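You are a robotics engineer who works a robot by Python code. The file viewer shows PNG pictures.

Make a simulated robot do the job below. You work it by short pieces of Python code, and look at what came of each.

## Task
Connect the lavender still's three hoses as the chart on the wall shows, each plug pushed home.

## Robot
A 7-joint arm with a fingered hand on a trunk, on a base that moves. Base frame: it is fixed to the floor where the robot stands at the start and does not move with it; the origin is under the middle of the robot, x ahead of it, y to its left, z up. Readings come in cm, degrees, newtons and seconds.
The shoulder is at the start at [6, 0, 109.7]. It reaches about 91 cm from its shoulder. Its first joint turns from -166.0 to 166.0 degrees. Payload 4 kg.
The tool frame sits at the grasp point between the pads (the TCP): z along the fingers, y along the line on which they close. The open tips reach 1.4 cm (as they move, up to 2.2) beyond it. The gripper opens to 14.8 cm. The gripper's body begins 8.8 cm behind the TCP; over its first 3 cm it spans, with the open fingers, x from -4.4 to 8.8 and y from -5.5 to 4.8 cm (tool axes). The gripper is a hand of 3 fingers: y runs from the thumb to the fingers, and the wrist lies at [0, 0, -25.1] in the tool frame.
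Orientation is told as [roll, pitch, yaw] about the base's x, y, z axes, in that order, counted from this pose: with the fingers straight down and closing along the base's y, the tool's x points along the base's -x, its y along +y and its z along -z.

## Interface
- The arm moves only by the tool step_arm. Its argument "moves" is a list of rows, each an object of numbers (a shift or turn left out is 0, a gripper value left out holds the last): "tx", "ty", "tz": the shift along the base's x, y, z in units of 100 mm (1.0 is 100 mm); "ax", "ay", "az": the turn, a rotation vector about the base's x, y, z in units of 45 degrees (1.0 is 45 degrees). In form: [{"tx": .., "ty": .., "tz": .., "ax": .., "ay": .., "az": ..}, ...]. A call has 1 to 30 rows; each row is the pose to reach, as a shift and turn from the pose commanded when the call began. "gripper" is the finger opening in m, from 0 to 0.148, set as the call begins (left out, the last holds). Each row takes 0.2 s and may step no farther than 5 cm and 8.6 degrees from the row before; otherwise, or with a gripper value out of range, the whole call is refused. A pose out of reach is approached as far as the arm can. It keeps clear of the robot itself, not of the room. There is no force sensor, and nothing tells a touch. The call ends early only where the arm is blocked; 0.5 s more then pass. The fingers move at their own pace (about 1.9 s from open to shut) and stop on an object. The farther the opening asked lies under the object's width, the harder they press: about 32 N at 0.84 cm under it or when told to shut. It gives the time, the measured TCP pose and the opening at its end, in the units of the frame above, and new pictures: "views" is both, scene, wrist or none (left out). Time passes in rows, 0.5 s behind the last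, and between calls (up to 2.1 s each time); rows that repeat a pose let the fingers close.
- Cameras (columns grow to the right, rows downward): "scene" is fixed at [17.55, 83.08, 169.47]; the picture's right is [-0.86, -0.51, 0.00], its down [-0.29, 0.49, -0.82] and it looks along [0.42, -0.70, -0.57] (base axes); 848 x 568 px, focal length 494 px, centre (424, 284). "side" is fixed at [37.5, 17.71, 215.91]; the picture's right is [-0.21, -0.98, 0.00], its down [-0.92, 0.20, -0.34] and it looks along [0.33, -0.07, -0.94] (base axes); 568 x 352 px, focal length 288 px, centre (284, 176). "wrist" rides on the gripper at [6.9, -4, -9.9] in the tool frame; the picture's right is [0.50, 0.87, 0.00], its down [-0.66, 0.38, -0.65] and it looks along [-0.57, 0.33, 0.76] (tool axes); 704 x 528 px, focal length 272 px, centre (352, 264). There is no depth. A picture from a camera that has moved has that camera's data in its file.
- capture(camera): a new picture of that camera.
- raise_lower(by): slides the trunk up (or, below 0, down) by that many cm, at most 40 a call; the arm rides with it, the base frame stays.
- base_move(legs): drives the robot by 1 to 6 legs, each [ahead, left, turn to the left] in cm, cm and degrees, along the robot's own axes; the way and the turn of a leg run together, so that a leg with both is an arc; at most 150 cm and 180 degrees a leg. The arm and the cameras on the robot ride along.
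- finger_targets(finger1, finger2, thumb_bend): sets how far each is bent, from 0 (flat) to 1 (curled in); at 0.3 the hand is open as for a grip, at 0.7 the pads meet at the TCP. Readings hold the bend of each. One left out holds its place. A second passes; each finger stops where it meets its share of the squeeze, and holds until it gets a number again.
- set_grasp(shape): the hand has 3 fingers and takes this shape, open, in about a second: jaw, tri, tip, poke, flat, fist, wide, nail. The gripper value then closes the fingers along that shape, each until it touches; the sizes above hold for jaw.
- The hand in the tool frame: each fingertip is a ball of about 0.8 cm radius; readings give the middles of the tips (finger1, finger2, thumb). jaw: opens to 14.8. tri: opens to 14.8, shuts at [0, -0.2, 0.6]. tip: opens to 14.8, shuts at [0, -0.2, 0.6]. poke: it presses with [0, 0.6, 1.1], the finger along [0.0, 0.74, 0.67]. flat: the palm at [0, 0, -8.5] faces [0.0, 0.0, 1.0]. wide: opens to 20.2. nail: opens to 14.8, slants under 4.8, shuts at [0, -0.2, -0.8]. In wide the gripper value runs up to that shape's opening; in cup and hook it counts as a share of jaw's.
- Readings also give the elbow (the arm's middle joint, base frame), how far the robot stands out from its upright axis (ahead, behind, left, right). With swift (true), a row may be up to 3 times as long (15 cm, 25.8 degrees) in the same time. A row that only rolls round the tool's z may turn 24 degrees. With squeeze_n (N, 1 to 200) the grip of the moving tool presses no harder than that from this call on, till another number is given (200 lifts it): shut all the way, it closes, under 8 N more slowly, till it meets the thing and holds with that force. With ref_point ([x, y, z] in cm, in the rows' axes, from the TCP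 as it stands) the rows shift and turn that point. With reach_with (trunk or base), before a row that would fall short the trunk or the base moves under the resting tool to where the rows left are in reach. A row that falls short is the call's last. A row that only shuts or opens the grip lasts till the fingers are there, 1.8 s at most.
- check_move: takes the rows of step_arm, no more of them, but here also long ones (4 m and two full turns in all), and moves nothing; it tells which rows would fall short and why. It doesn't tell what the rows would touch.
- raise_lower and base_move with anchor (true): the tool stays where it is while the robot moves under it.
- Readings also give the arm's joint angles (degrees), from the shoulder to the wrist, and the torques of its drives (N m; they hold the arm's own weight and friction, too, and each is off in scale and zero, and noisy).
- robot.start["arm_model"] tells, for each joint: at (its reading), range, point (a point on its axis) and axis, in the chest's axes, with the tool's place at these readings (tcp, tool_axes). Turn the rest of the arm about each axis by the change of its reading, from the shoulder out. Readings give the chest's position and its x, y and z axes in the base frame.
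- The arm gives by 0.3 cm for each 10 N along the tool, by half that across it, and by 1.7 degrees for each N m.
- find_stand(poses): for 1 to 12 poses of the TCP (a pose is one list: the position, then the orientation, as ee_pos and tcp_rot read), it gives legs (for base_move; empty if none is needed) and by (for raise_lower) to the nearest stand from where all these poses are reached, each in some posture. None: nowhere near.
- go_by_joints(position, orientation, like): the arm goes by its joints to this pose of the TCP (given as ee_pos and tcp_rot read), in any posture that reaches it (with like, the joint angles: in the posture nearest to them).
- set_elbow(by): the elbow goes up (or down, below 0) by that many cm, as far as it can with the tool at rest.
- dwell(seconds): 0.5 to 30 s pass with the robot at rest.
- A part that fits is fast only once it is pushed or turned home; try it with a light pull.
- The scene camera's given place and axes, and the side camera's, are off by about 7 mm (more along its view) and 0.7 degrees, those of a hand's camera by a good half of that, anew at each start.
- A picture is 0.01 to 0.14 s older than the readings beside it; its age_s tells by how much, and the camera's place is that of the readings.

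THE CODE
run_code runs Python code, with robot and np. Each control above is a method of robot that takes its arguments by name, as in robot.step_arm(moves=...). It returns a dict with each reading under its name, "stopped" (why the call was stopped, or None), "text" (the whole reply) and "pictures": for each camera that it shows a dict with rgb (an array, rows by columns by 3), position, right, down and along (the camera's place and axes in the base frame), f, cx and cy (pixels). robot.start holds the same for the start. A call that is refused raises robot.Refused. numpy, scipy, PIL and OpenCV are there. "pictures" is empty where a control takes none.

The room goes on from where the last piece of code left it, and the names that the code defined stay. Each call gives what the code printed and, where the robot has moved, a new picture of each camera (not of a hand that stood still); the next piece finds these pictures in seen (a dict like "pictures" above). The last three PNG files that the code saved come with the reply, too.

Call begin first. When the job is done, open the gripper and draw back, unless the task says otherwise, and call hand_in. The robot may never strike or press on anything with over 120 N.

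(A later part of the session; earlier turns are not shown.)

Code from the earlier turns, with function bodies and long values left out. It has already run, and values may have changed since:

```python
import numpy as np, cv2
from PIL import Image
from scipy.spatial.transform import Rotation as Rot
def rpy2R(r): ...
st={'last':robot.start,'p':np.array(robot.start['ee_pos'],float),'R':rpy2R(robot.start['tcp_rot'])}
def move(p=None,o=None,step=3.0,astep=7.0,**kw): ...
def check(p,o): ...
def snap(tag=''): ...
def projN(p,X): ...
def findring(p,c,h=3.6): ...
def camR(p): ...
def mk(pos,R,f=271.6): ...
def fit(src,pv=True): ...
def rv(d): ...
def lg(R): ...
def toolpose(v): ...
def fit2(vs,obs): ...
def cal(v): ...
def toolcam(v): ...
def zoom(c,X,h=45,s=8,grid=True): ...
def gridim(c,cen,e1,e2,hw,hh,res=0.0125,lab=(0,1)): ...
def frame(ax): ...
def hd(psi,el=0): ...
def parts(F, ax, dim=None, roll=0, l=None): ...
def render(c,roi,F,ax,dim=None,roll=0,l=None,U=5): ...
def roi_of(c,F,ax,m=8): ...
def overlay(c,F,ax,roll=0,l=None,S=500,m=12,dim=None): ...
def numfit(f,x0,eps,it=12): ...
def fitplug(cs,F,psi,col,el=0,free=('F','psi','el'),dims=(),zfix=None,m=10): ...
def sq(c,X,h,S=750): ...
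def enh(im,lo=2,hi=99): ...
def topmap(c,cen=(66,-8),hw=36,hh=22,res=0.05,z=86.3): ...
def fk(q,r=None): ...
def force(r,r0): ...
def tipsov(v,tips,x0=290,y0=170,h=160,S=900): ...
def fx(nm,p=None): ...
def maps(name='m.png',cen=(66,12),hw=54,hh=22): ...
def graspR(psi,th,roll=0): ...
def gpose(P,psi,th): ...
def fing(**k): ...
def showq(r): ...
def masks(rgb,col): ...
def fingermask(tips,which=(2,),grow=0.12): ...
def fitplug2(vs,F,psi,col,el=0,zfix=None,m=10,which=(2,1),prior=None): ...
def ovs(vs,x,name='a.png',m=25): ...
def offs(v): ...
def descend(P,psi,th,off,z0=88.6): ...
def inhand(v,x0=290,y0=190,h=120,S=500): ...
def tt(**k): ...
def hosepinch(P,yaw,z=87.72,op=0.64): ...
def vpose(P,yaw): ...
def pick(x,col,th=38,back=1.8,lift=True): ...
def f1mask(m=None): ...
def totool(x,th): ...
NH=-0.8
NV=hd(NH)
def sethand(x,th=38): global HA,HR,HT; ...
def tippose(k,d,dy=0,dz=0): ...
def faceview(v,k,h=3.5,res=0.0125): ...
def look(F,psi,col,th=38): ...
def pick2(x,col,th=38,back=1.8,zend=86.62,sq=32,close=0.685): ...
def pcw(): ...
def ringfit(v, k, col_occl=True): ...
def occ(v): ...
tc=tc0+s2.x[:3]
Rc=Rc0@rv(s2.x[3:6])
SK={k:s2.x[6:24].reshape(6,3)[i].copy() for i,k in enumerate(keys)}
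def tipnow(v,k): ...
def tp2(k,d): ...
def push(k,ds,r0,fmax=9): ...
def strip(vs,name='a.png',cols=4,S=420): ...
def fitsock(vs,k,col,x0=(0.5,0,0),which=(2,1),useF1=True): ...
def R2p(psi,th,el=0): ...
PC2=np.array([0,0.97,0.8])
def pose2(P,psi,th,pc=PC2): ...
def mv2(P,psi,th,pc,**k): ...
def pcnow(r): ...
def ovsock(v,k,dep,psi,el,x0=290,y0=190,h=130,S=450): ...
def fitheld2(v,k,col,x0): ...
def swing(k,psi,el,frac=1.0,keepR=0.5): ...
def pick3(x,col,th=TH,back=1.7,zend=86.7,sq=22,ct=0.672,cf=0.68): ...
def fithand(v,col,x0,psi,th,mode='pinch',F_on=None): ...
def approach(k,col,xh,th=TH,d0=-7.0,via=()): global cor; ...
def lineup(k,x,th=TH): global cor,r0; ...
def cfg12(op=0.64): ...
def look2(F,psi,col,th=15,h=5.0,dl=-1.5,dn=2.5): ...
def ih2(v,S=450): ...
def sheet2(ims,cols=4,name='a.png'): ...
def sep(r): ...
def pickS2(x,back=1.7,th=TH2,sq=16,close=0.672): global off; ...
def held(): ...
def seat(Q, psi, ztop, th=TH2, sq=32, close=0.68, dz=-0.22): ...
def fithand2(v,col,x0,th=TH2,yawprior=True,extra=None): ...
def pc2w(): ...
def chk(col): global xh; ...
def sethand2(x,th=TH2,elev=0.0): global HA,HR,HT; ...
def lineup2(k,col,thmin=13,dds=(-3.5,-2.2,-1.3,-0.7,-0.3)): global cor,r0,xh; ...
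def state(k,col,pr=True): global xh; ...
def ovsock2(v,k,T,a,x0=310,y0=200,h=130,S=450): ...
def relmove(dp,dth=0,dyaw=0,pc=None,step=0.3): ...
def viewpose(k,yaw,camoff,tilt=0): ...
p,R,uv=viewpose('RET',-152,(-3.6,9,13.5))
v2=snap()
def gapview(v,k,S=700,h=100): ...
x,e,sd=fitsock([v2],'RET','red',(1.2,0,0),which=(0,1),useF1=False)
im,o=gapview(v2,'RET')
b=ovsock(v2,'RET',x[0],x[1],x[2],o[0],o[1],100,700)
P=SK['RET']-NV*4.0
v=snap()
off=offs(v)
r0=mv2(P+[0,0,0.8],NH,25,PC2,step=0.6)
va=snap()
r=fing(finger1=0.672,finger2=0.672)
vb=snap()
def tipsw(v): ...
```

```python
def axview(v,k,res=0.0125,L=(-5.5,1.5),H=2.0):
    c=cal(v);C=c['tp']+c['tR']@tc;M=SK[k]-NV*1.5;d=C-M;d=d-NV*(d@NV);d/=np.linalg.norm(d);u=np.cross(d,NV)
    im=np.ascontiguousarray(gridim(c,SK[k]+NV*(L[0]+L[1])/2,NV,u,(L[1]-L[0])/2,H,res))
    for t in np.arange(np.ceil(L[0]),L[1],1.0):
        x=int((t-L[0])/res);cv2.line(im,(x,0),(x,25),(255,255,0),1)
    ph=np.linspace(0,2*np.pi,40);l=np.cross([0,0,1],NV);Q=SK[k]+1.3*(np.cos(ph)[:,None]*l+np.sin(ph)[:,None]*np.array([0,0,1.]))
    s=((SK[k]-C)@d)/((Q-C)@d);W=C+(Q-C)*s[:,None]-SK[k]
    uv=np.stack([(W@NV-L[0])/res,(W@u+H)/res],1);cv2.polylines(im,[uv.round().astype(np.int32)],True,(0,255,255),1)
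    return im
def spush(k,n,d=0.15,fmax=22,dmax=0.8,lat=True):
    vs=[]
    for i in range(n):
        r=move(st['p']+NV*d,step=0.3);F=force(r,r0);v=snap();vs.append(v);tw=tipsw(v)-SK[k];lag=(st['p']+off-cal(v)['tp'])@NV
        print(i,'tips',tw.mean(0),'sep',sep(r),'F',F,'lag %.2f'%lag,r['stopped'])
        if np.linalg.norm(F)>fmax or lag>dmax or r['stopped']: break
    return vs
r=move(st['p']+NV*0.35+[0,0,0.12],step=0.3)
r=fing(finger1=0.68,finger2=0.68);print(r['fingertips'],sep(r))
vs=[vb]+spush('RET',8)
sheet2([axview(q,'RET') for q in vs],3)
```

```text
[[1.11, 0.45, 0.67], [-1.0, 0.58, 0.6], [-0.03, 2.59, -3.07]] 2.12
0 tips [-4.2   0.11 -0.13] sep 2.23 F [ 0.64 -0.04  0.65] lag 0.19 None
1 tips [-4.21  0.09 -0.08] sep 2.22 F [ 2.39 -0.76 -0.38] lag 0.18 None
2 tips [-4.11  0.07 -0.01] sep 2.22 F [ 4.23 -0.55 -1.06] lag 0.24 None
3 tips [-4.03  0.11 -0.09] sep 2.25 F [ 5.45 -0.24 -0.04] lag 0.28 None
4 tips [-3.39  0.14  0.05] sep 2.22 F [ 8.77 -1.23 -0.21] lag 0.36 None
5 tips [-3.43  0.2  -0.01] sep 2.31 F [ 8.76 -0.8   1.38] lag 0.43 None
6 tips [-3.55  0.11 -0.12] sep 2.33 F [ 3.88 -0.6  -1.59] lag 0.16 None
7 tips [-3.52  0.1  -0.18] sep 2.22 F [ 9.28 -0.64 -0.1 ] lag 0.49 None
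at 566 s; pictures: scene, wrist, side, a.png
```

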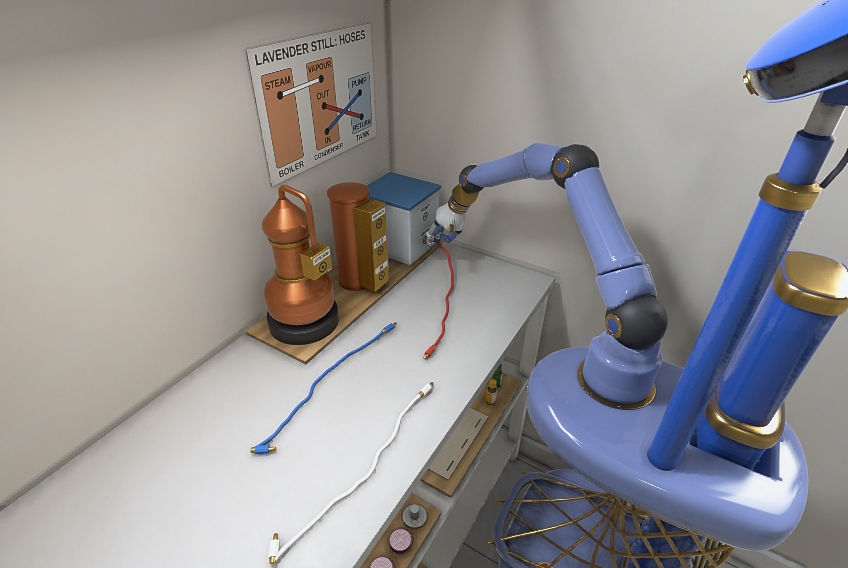

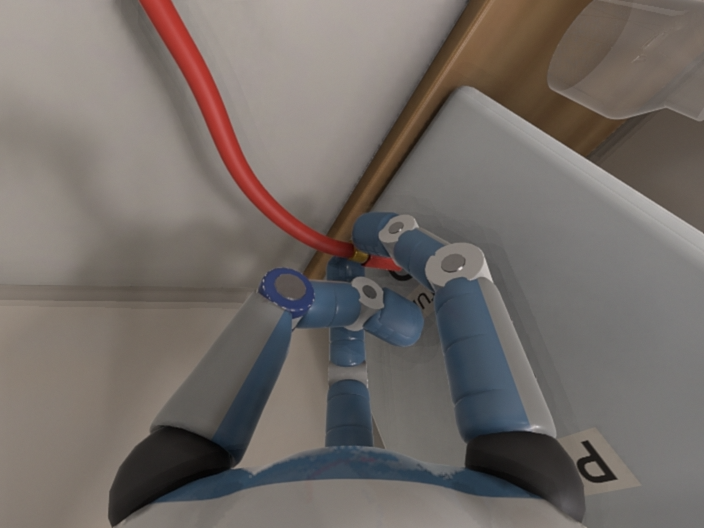

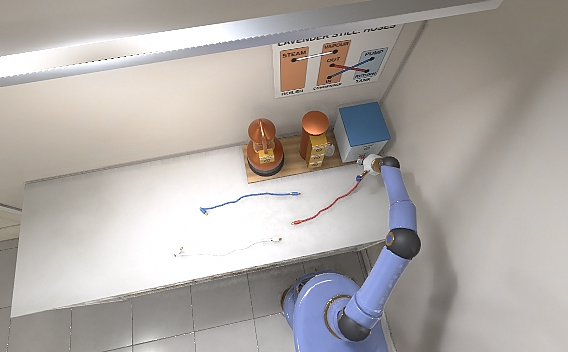

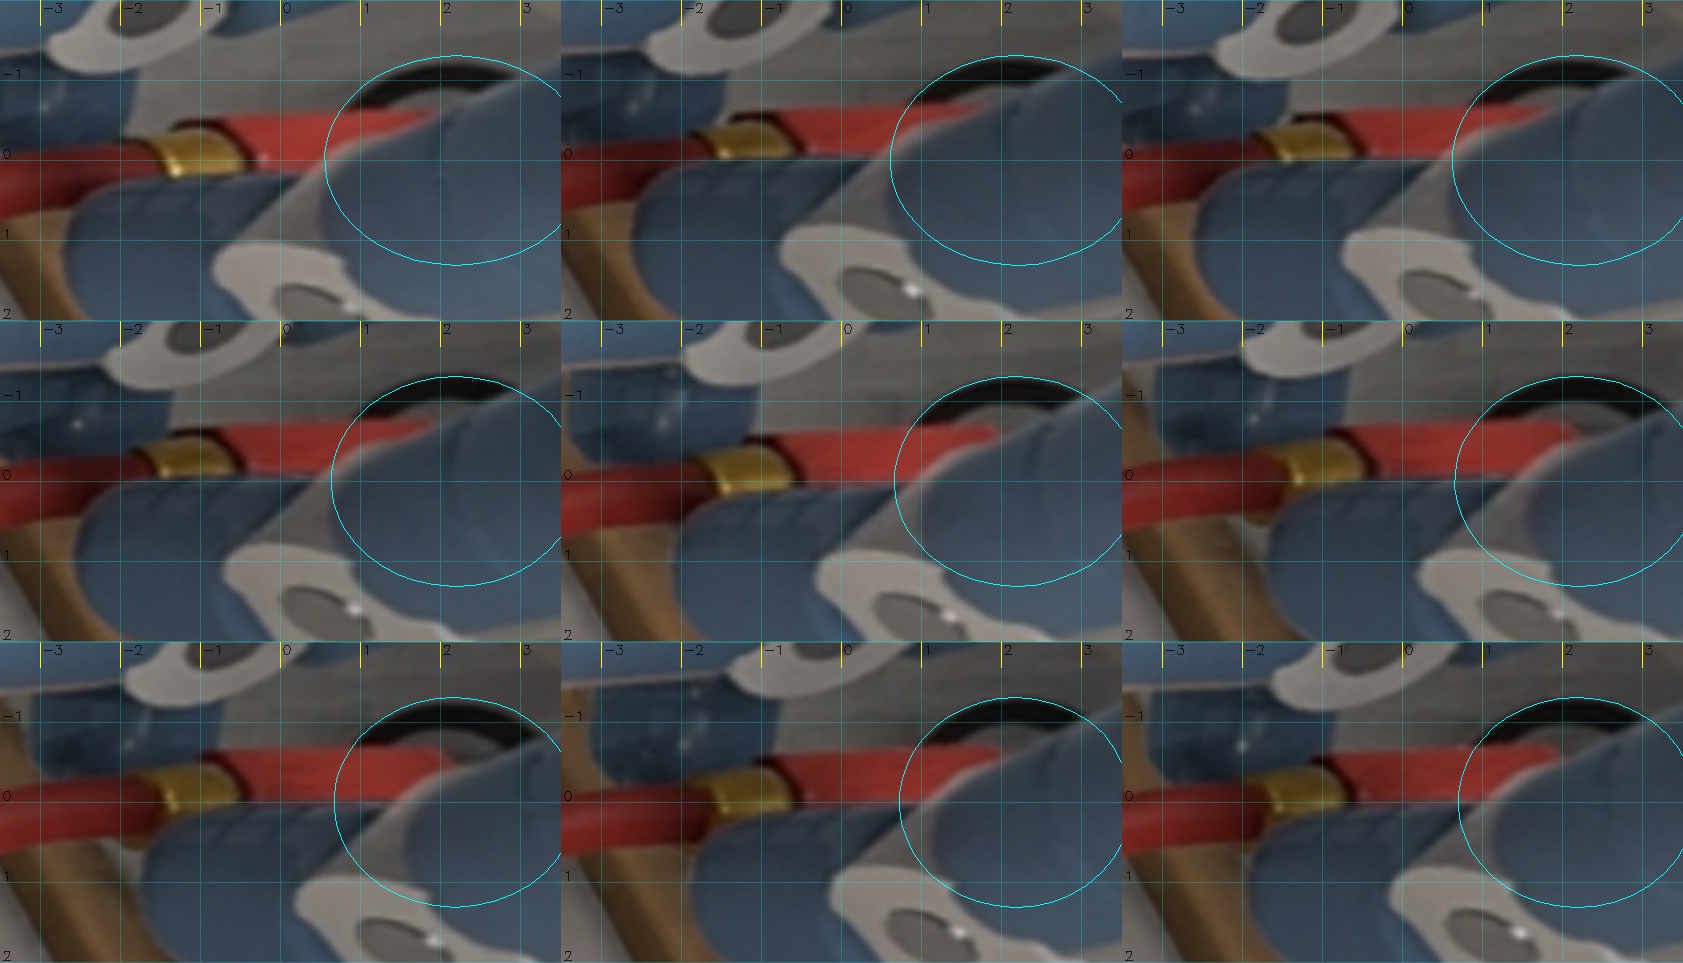

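```python
robot.step_arm(moves=[{'tx':0}],squeeze_n=60)
vs=spush('RET',6,fmax=26,dmax=1.0)
sheet2([axview(q,'RET') for q in vs],3)
print([q['tips'] for q in vs])
```

```text
0 tips [-3.32  0.08 -0.08] sep 2.28 F [ 7.72 -1.08 -2.46] lag 0.29 None
1 tips [-3.33  0.06 -0.09] sep 2.28 F [ 9.68 -1.12 -0.83] lag 0.45 None
2 tips [-3.14  0.   -0.13] sep 2.17 F [16.96 -1.78 -1.15] lag 0.64 None
3 tips [-2.94  0.08 -0.29] sep 2.17 F [17.69 -1.47 -1.97] lag 0.66 None
4 tips [-2.91  0.08  0.04] sep 2.56 F [11.99 -0.54 -0.13] lag 0.39 None
5 tips [-2.88 -0.02 -0.09] sep 2.16 F [14.92 -1.19  0.2 ] lag 0.51 None
[[[1.11, 0.21, 0.68], [-1.17, 0.26, 0.61], [0.06, 2.62, -3.14]], [[1.11, 0.21, 0.68], [-1.17, 0.26, 0.61], [0.02, 2.58, -3.24]], [[1.05, 0.38, 0.83], [-1.11, 0.49, 0.73], [-0.02, 2.64, -3.19]], [[1.11, 0.51, 0.83], [-1.06, 0.48, 0.8], [-0.02, 2.64, -3.19]], [[1.34, 0.28, 0.42], [-1.22, 0.27, 0.29], [-0.02, 2.64, -3.19]], [[0.94, 0.03, 0.57], [-1.2, 0.31, 0.59], [-0.09, 2.62, -3.31]]]
at 571 s; pictures: scene, wrist, side, a.png
```

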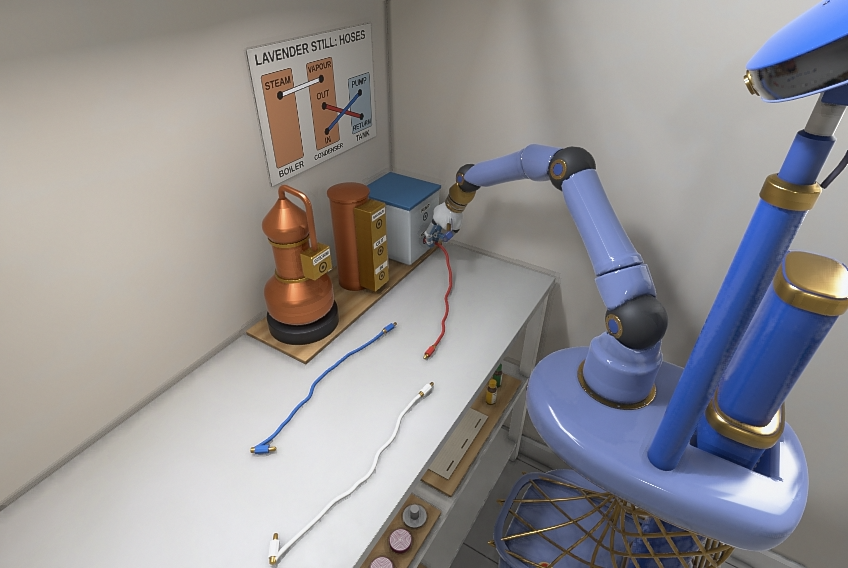

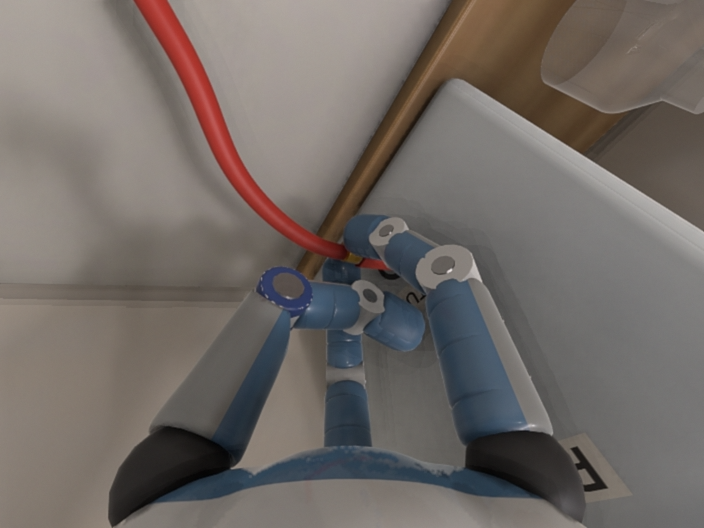

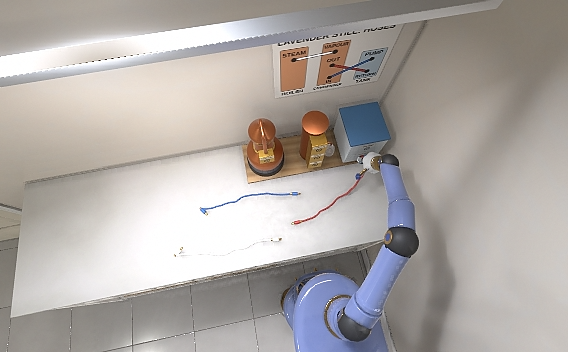

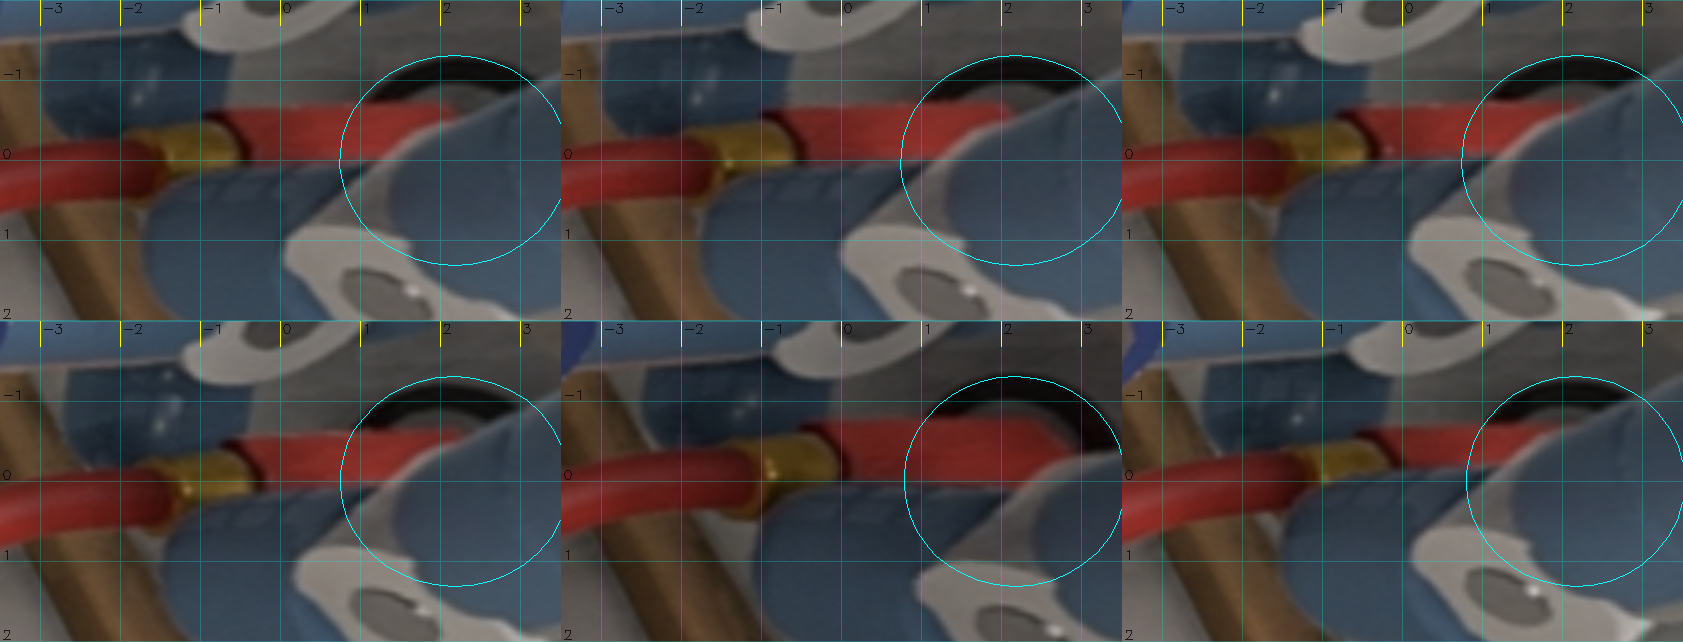

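```python
vs=spush('RET',4,fmax=21,dmax=0.9)
r=move(st['p']-NV*0.9,step=0.5);vs.append(snap());print(force(r,r0))
r=fing(finger1=0.63,finger2=0.63);vs.append(snap())
def gapcheck(k,col,yaw=-152,co=(-3.6,9,13.5)):
    p,R,uv=viewpose(k,yaw,co)
    r=move(p-NV*2,R,step=2);r=move(p,R,step=1);v2=snap();im,o=gapview(v2,k,560);return v2,im
r=move(st['p']-NV*1+[0,0,3],step=1.5);r=move(st['p']-NV*3+[0,0,1],step=2)
v2,im=gapcheck('RET','red')
x,e,sd=fitsock([v2],'RET','red',(1.3,0,0),which=(0,1),useF1=False);print(x,e,sd)
sheet2([axview(q,'RET') for q in vs],3);Image.fromarray(im).save('b.png')
```

```text
0 tips [-1.36 -0.01 -0.  ] sep 2.71 F [5.79 0.16 1.39] lag 0.21 None
1 tips [-1.43  0.17  0.04] sep 2.75 F [-0.56  0.95  0.16] lag 0.01 None
2 tips [-1.38  0.16 -0.04] sep 2.72 F [1.58 0.42 0.45] lag 0.13 None
3 tips [-1.22  0.11  0.07] sep 2.62 F [ 5.05 -0.45  1.15] lag 0.32 None
[-0.34  0.88  2.4 ]
[ 1.49 -2.88 -0.55  0.06 -0.01] 59.31388228359898 [0.02 1.26 1.78 0.02 0.02]
at 581 s; pictures: scene, wrist, side, a.png, b.png
```

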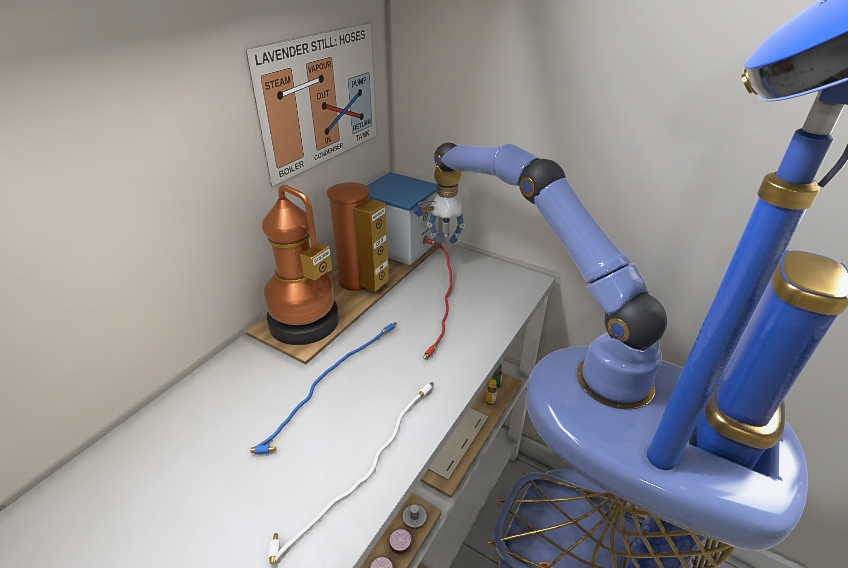

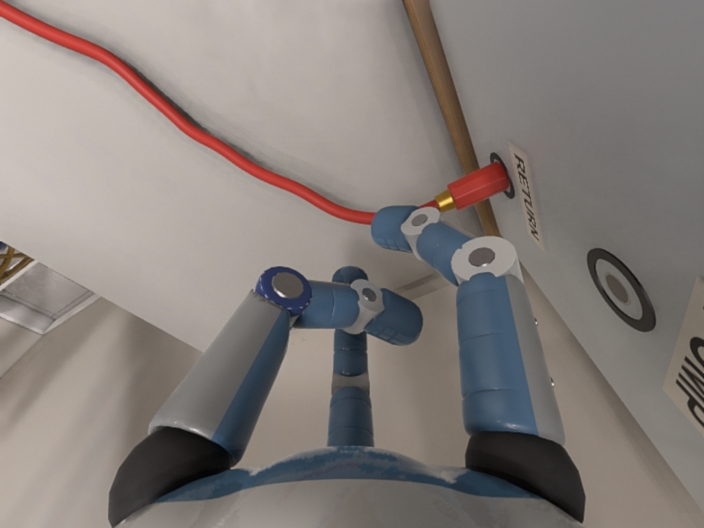

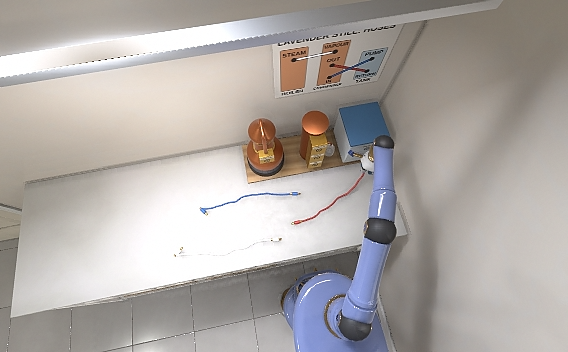

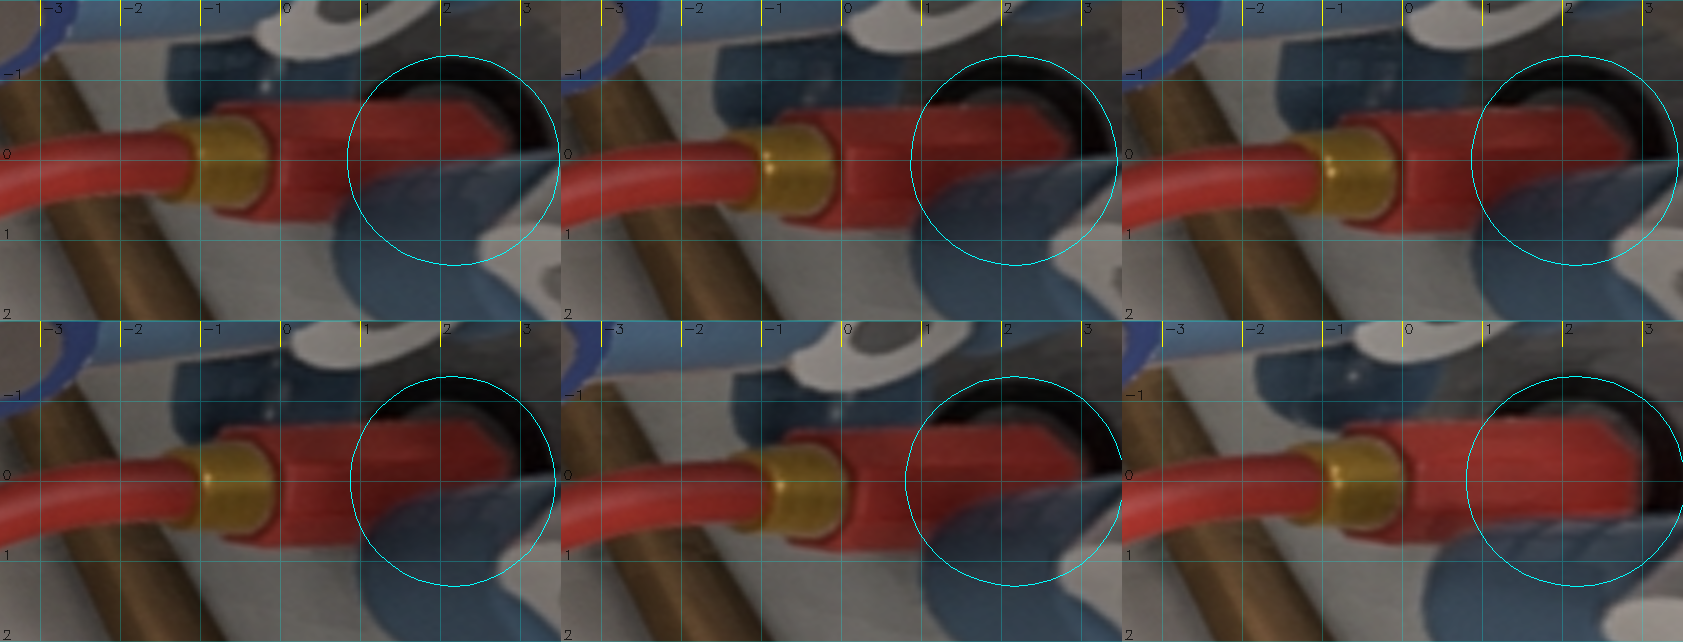

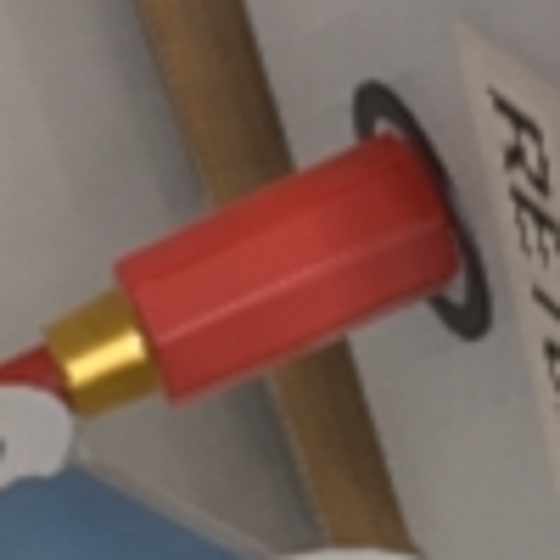

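```python
r=move(st['p']+[-6,0,4],step=2.5)
r=move([62,-12,104],(0,0,-165),step=3);v=snap()
maps()
Image.fromarray(topmap(cal(v),(64,-10),30,22,0.05)).save('a.png')
```

```text
at 585 s; pictures: scene, wrist, side, m.png, a.png
```

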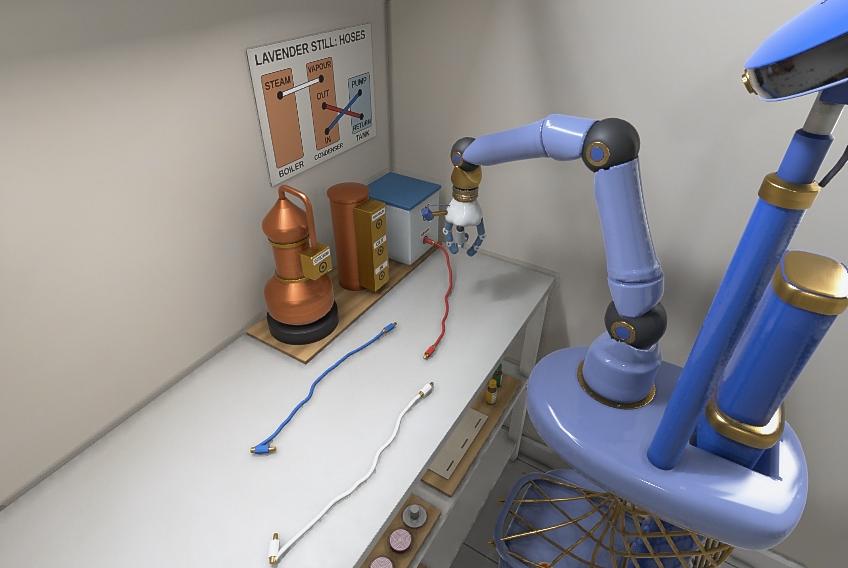

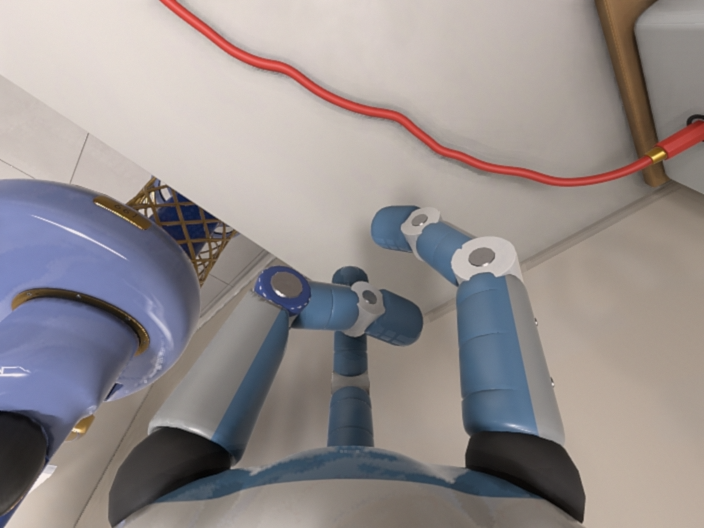

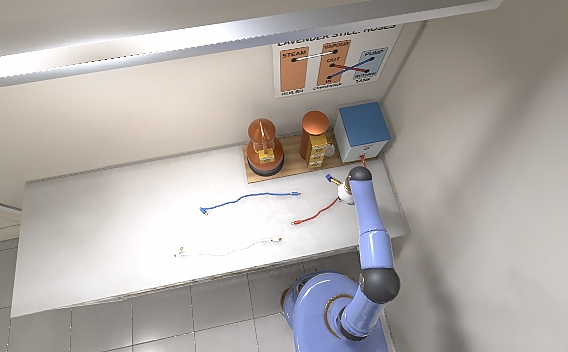

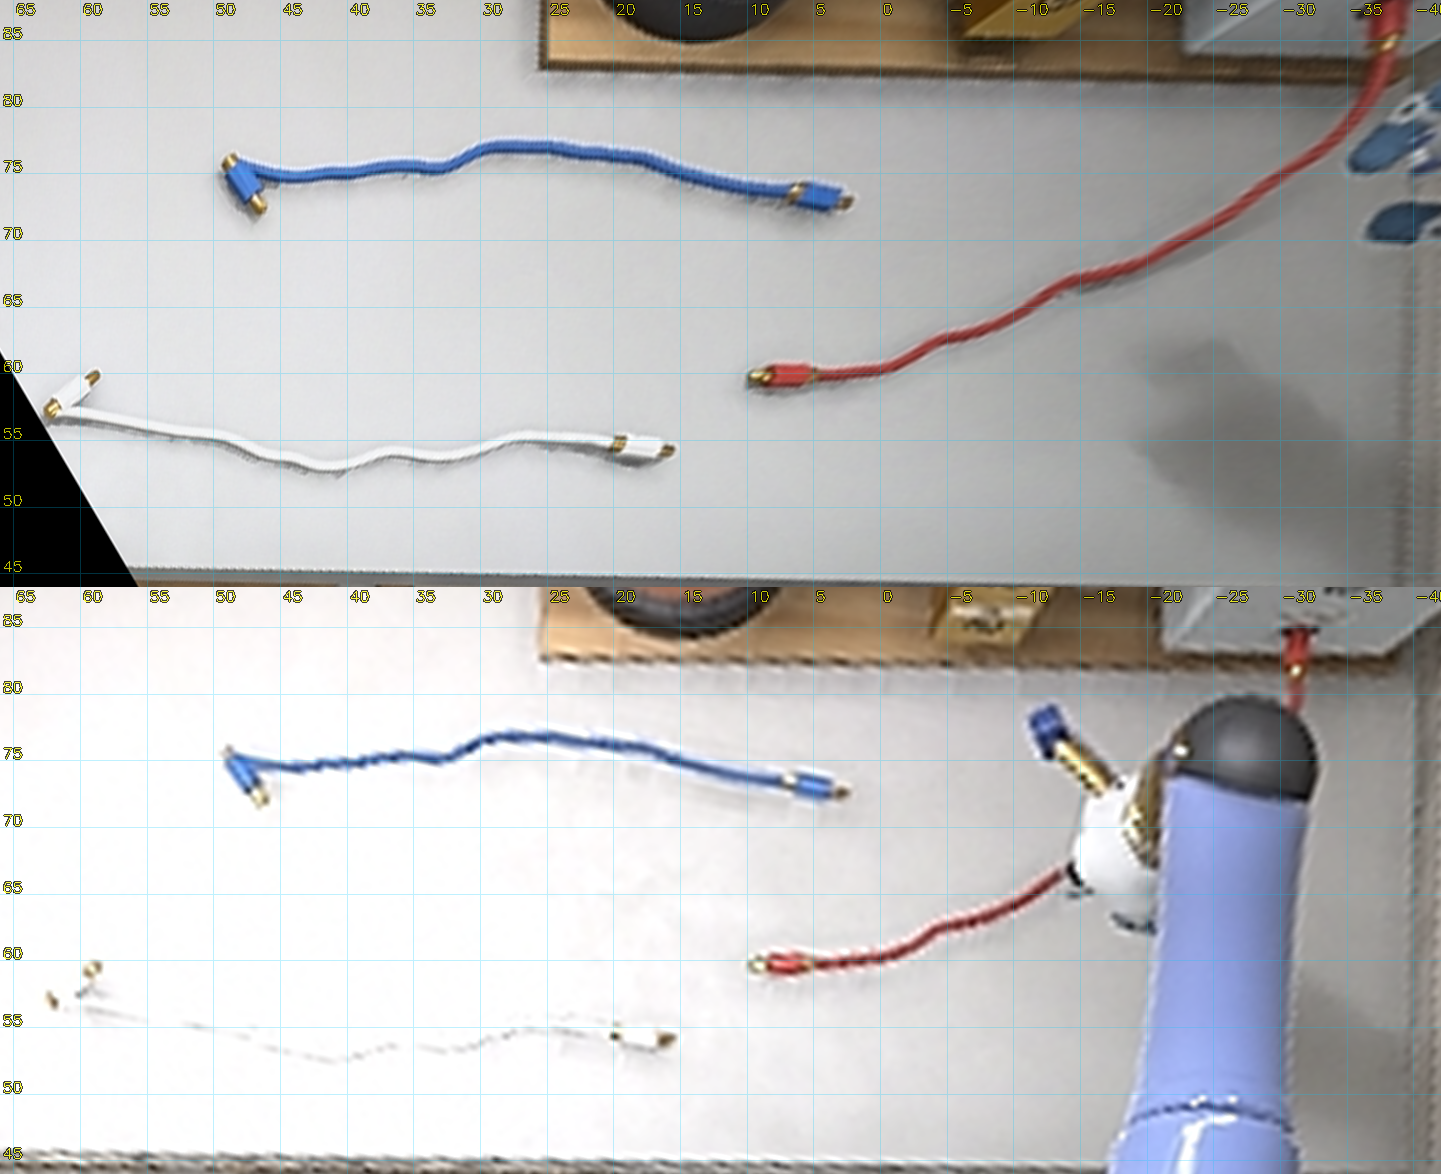

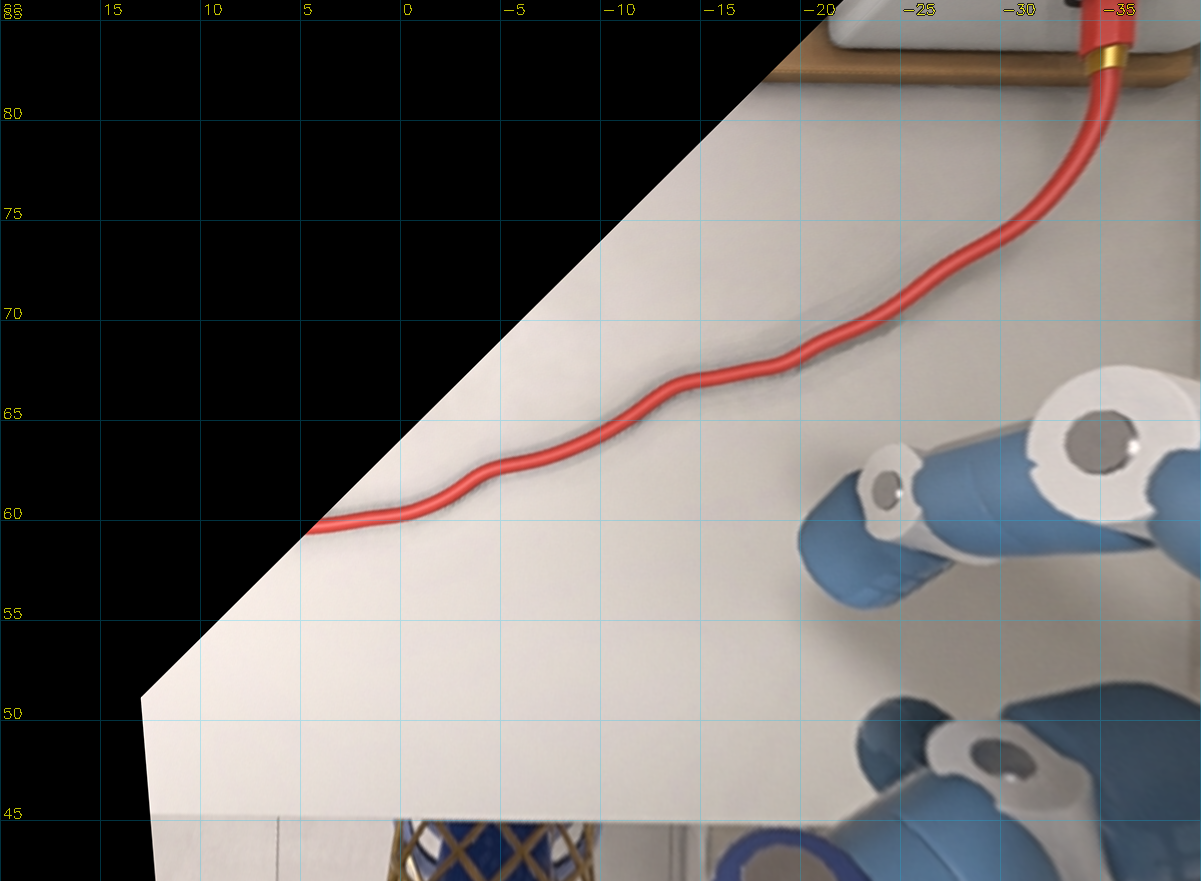

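```python
r=fing(finger1=0.635,finger2=0.635)
r=hosepinch((62.95,-6.6),-167)
r=move(st['p']+[0,0,0.8],step=0.8)
r=move([56.5,-13,st['p'][2]],(0,0,-170),step=1.5)
r=move([54.8,-19.5,st['p'][2]],(0,0,-180),step=1.5);print(r['fingertips'],r['stopped'])
v=snap()
r=move(st['p']-[0,0,0.7],step=0.8)
r=fing(finger1=0.635,finger2=0.635)
r=move(st['p']+[0,0,5],step=2)
r=move([66,8,98],(0,0,-183),step=3);v=snap()
maps()
Image.fromarray(topmap(cal(v),(68,8),20,15,0.04)).save('a.png')
```

```text
[[1.05, 0.4, 0.57], [-1.04, 0.35, 0.67]] [ 0.41  0.07 -0.48]
[[1.05, 0.4, 0.57], [-1.04, 0.35, 0.67], [-0.02, 2.54, -3.59]] None
at 602 s; pictures: scene, wrist, side, m.png, a.png
```

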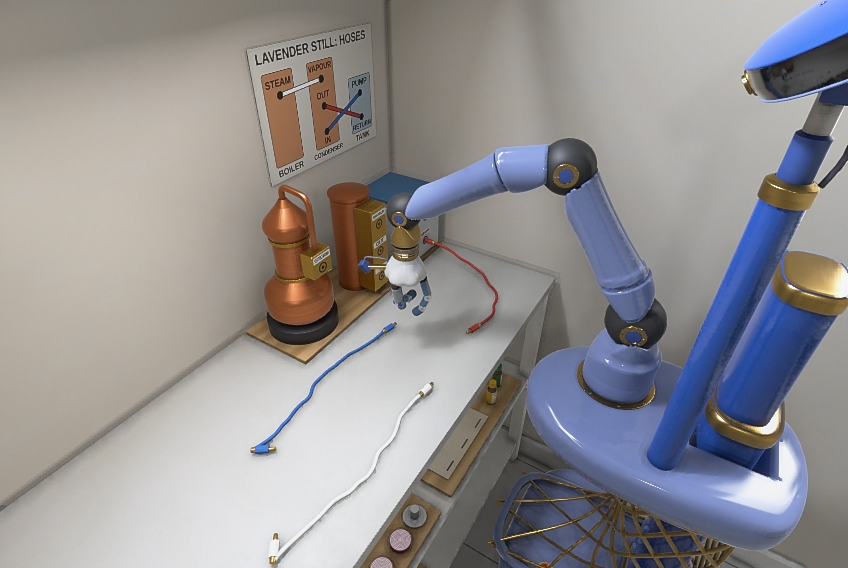

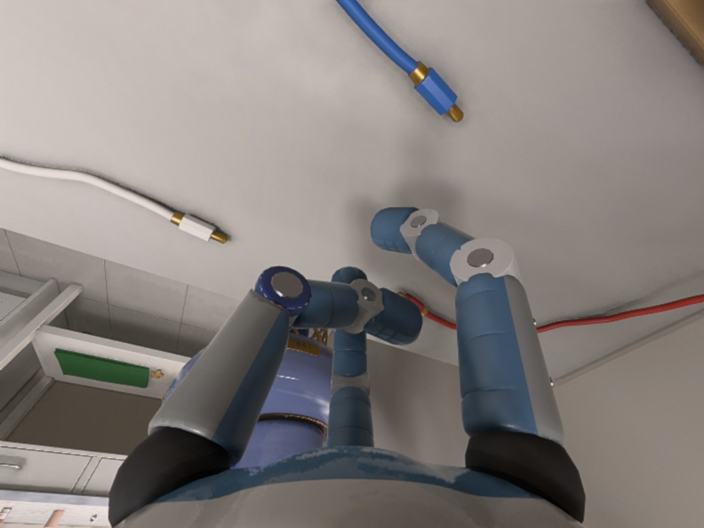

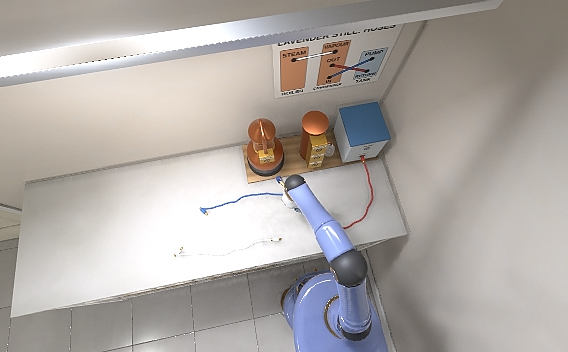

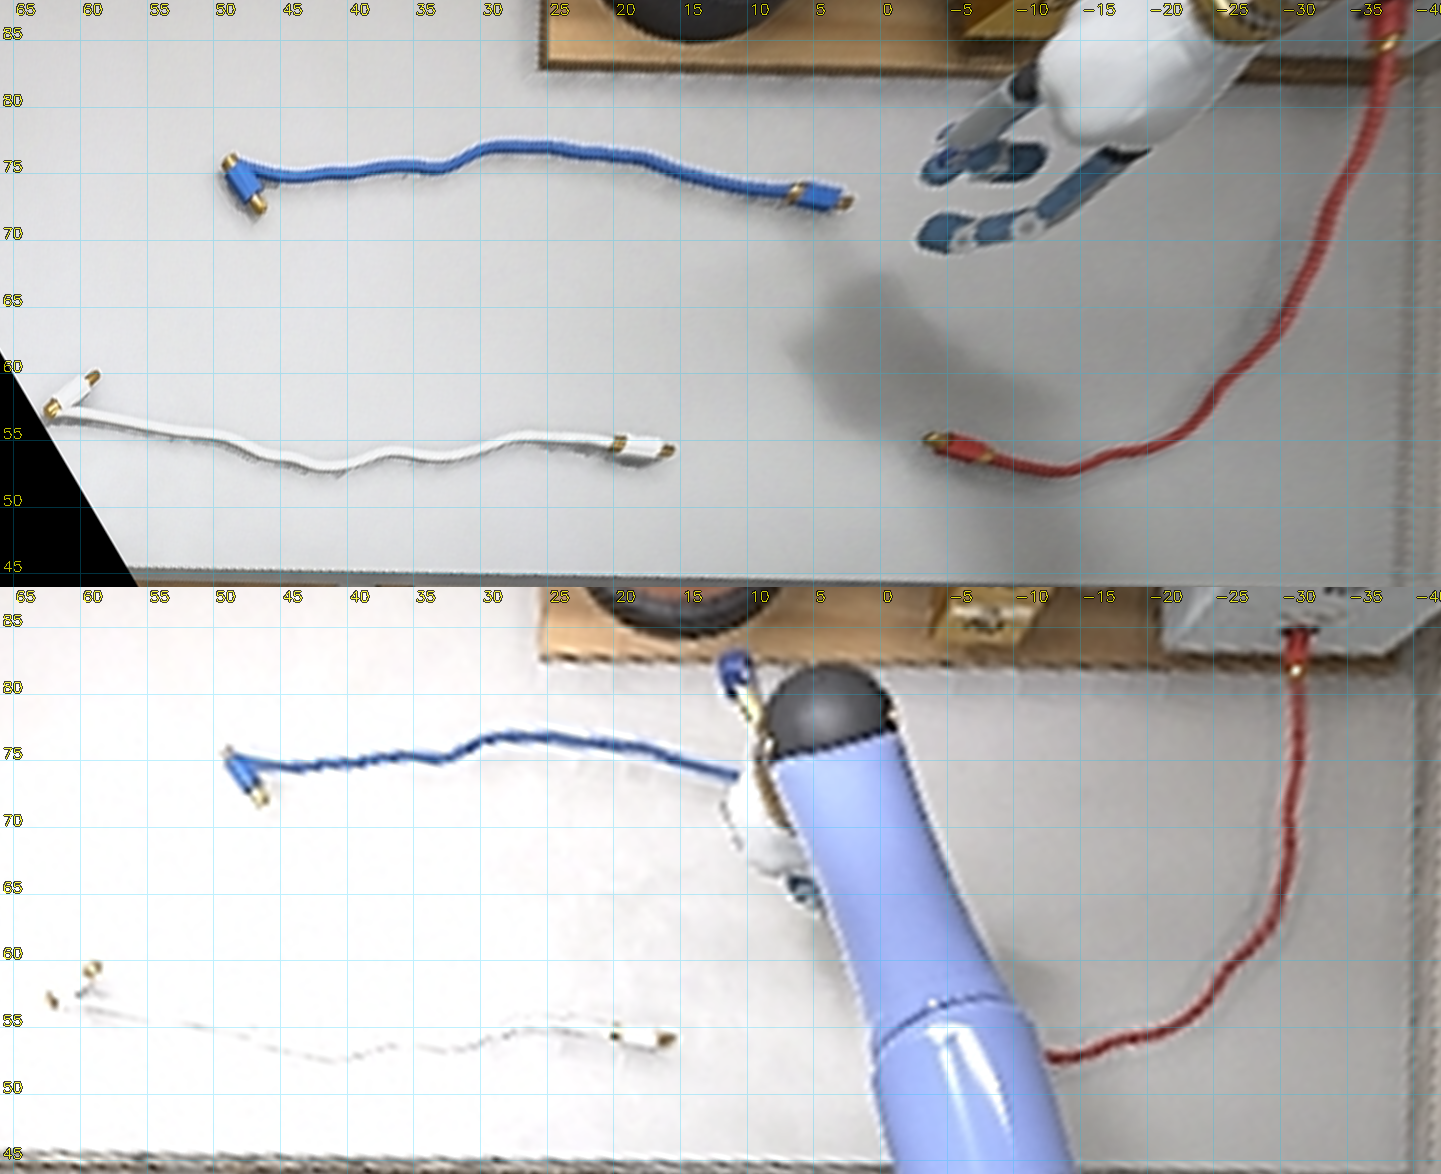

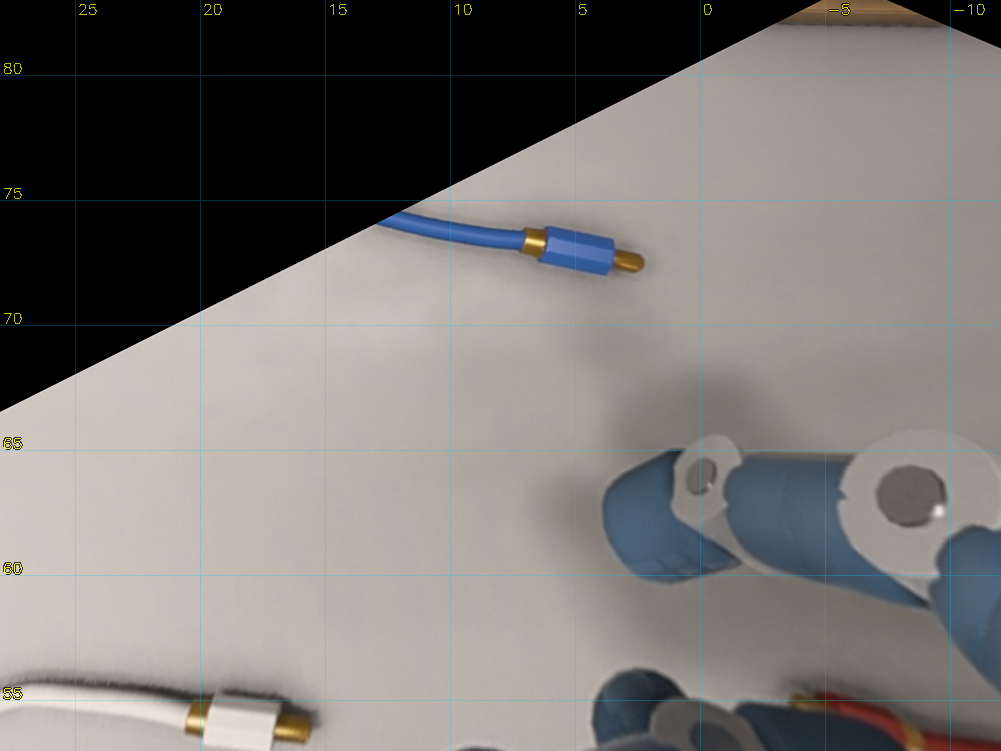

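```python
r=fing(thumb_bend=0.96);print(r['fingertips'],r['bend'])
r=hosepinch((73.8,10.3),-191)
r=move(st['p']+[0,0,0.8],step=0.8)
r=move([65,6,st['p'][2]],(0,0,-205),step=1.5)
r=move([60.8,0.5,st['p'][2]],(0,0,-197),step=1.5);print(r['fingertips'],r['stopped'])
r=move(st['p']-[0,0,0.7],step=0.8)
r=fing(finger1=0.635,finger2=0.635)
r=move(st['p']+[0,0,5],step=2)
r=move([53,-7,95],(0,0,-197),step=3);v=snap()
maps()
Image.fromarray(topmap(cal(v),(58,-4),14,10,0.025)).save('a.png')
```

```text
[[1.81, 0.98, 0.58], [-1.82, 1.06, 0.57], [0.06, 2.61, -3.19]] [0.63, 0.63, 0.95]
[[0.98, 0.54, 0.79], [-1.02, 0.44, 0.69]] [ 0.46  0.22 -0.71]
[[0.99, 0.46, 0.72], [-1.02, 0.44, 0.69], [0.0, 2.45, -3.56]] None
at 619 s; pictures: scene, wrist, side, m.png, a.png
```

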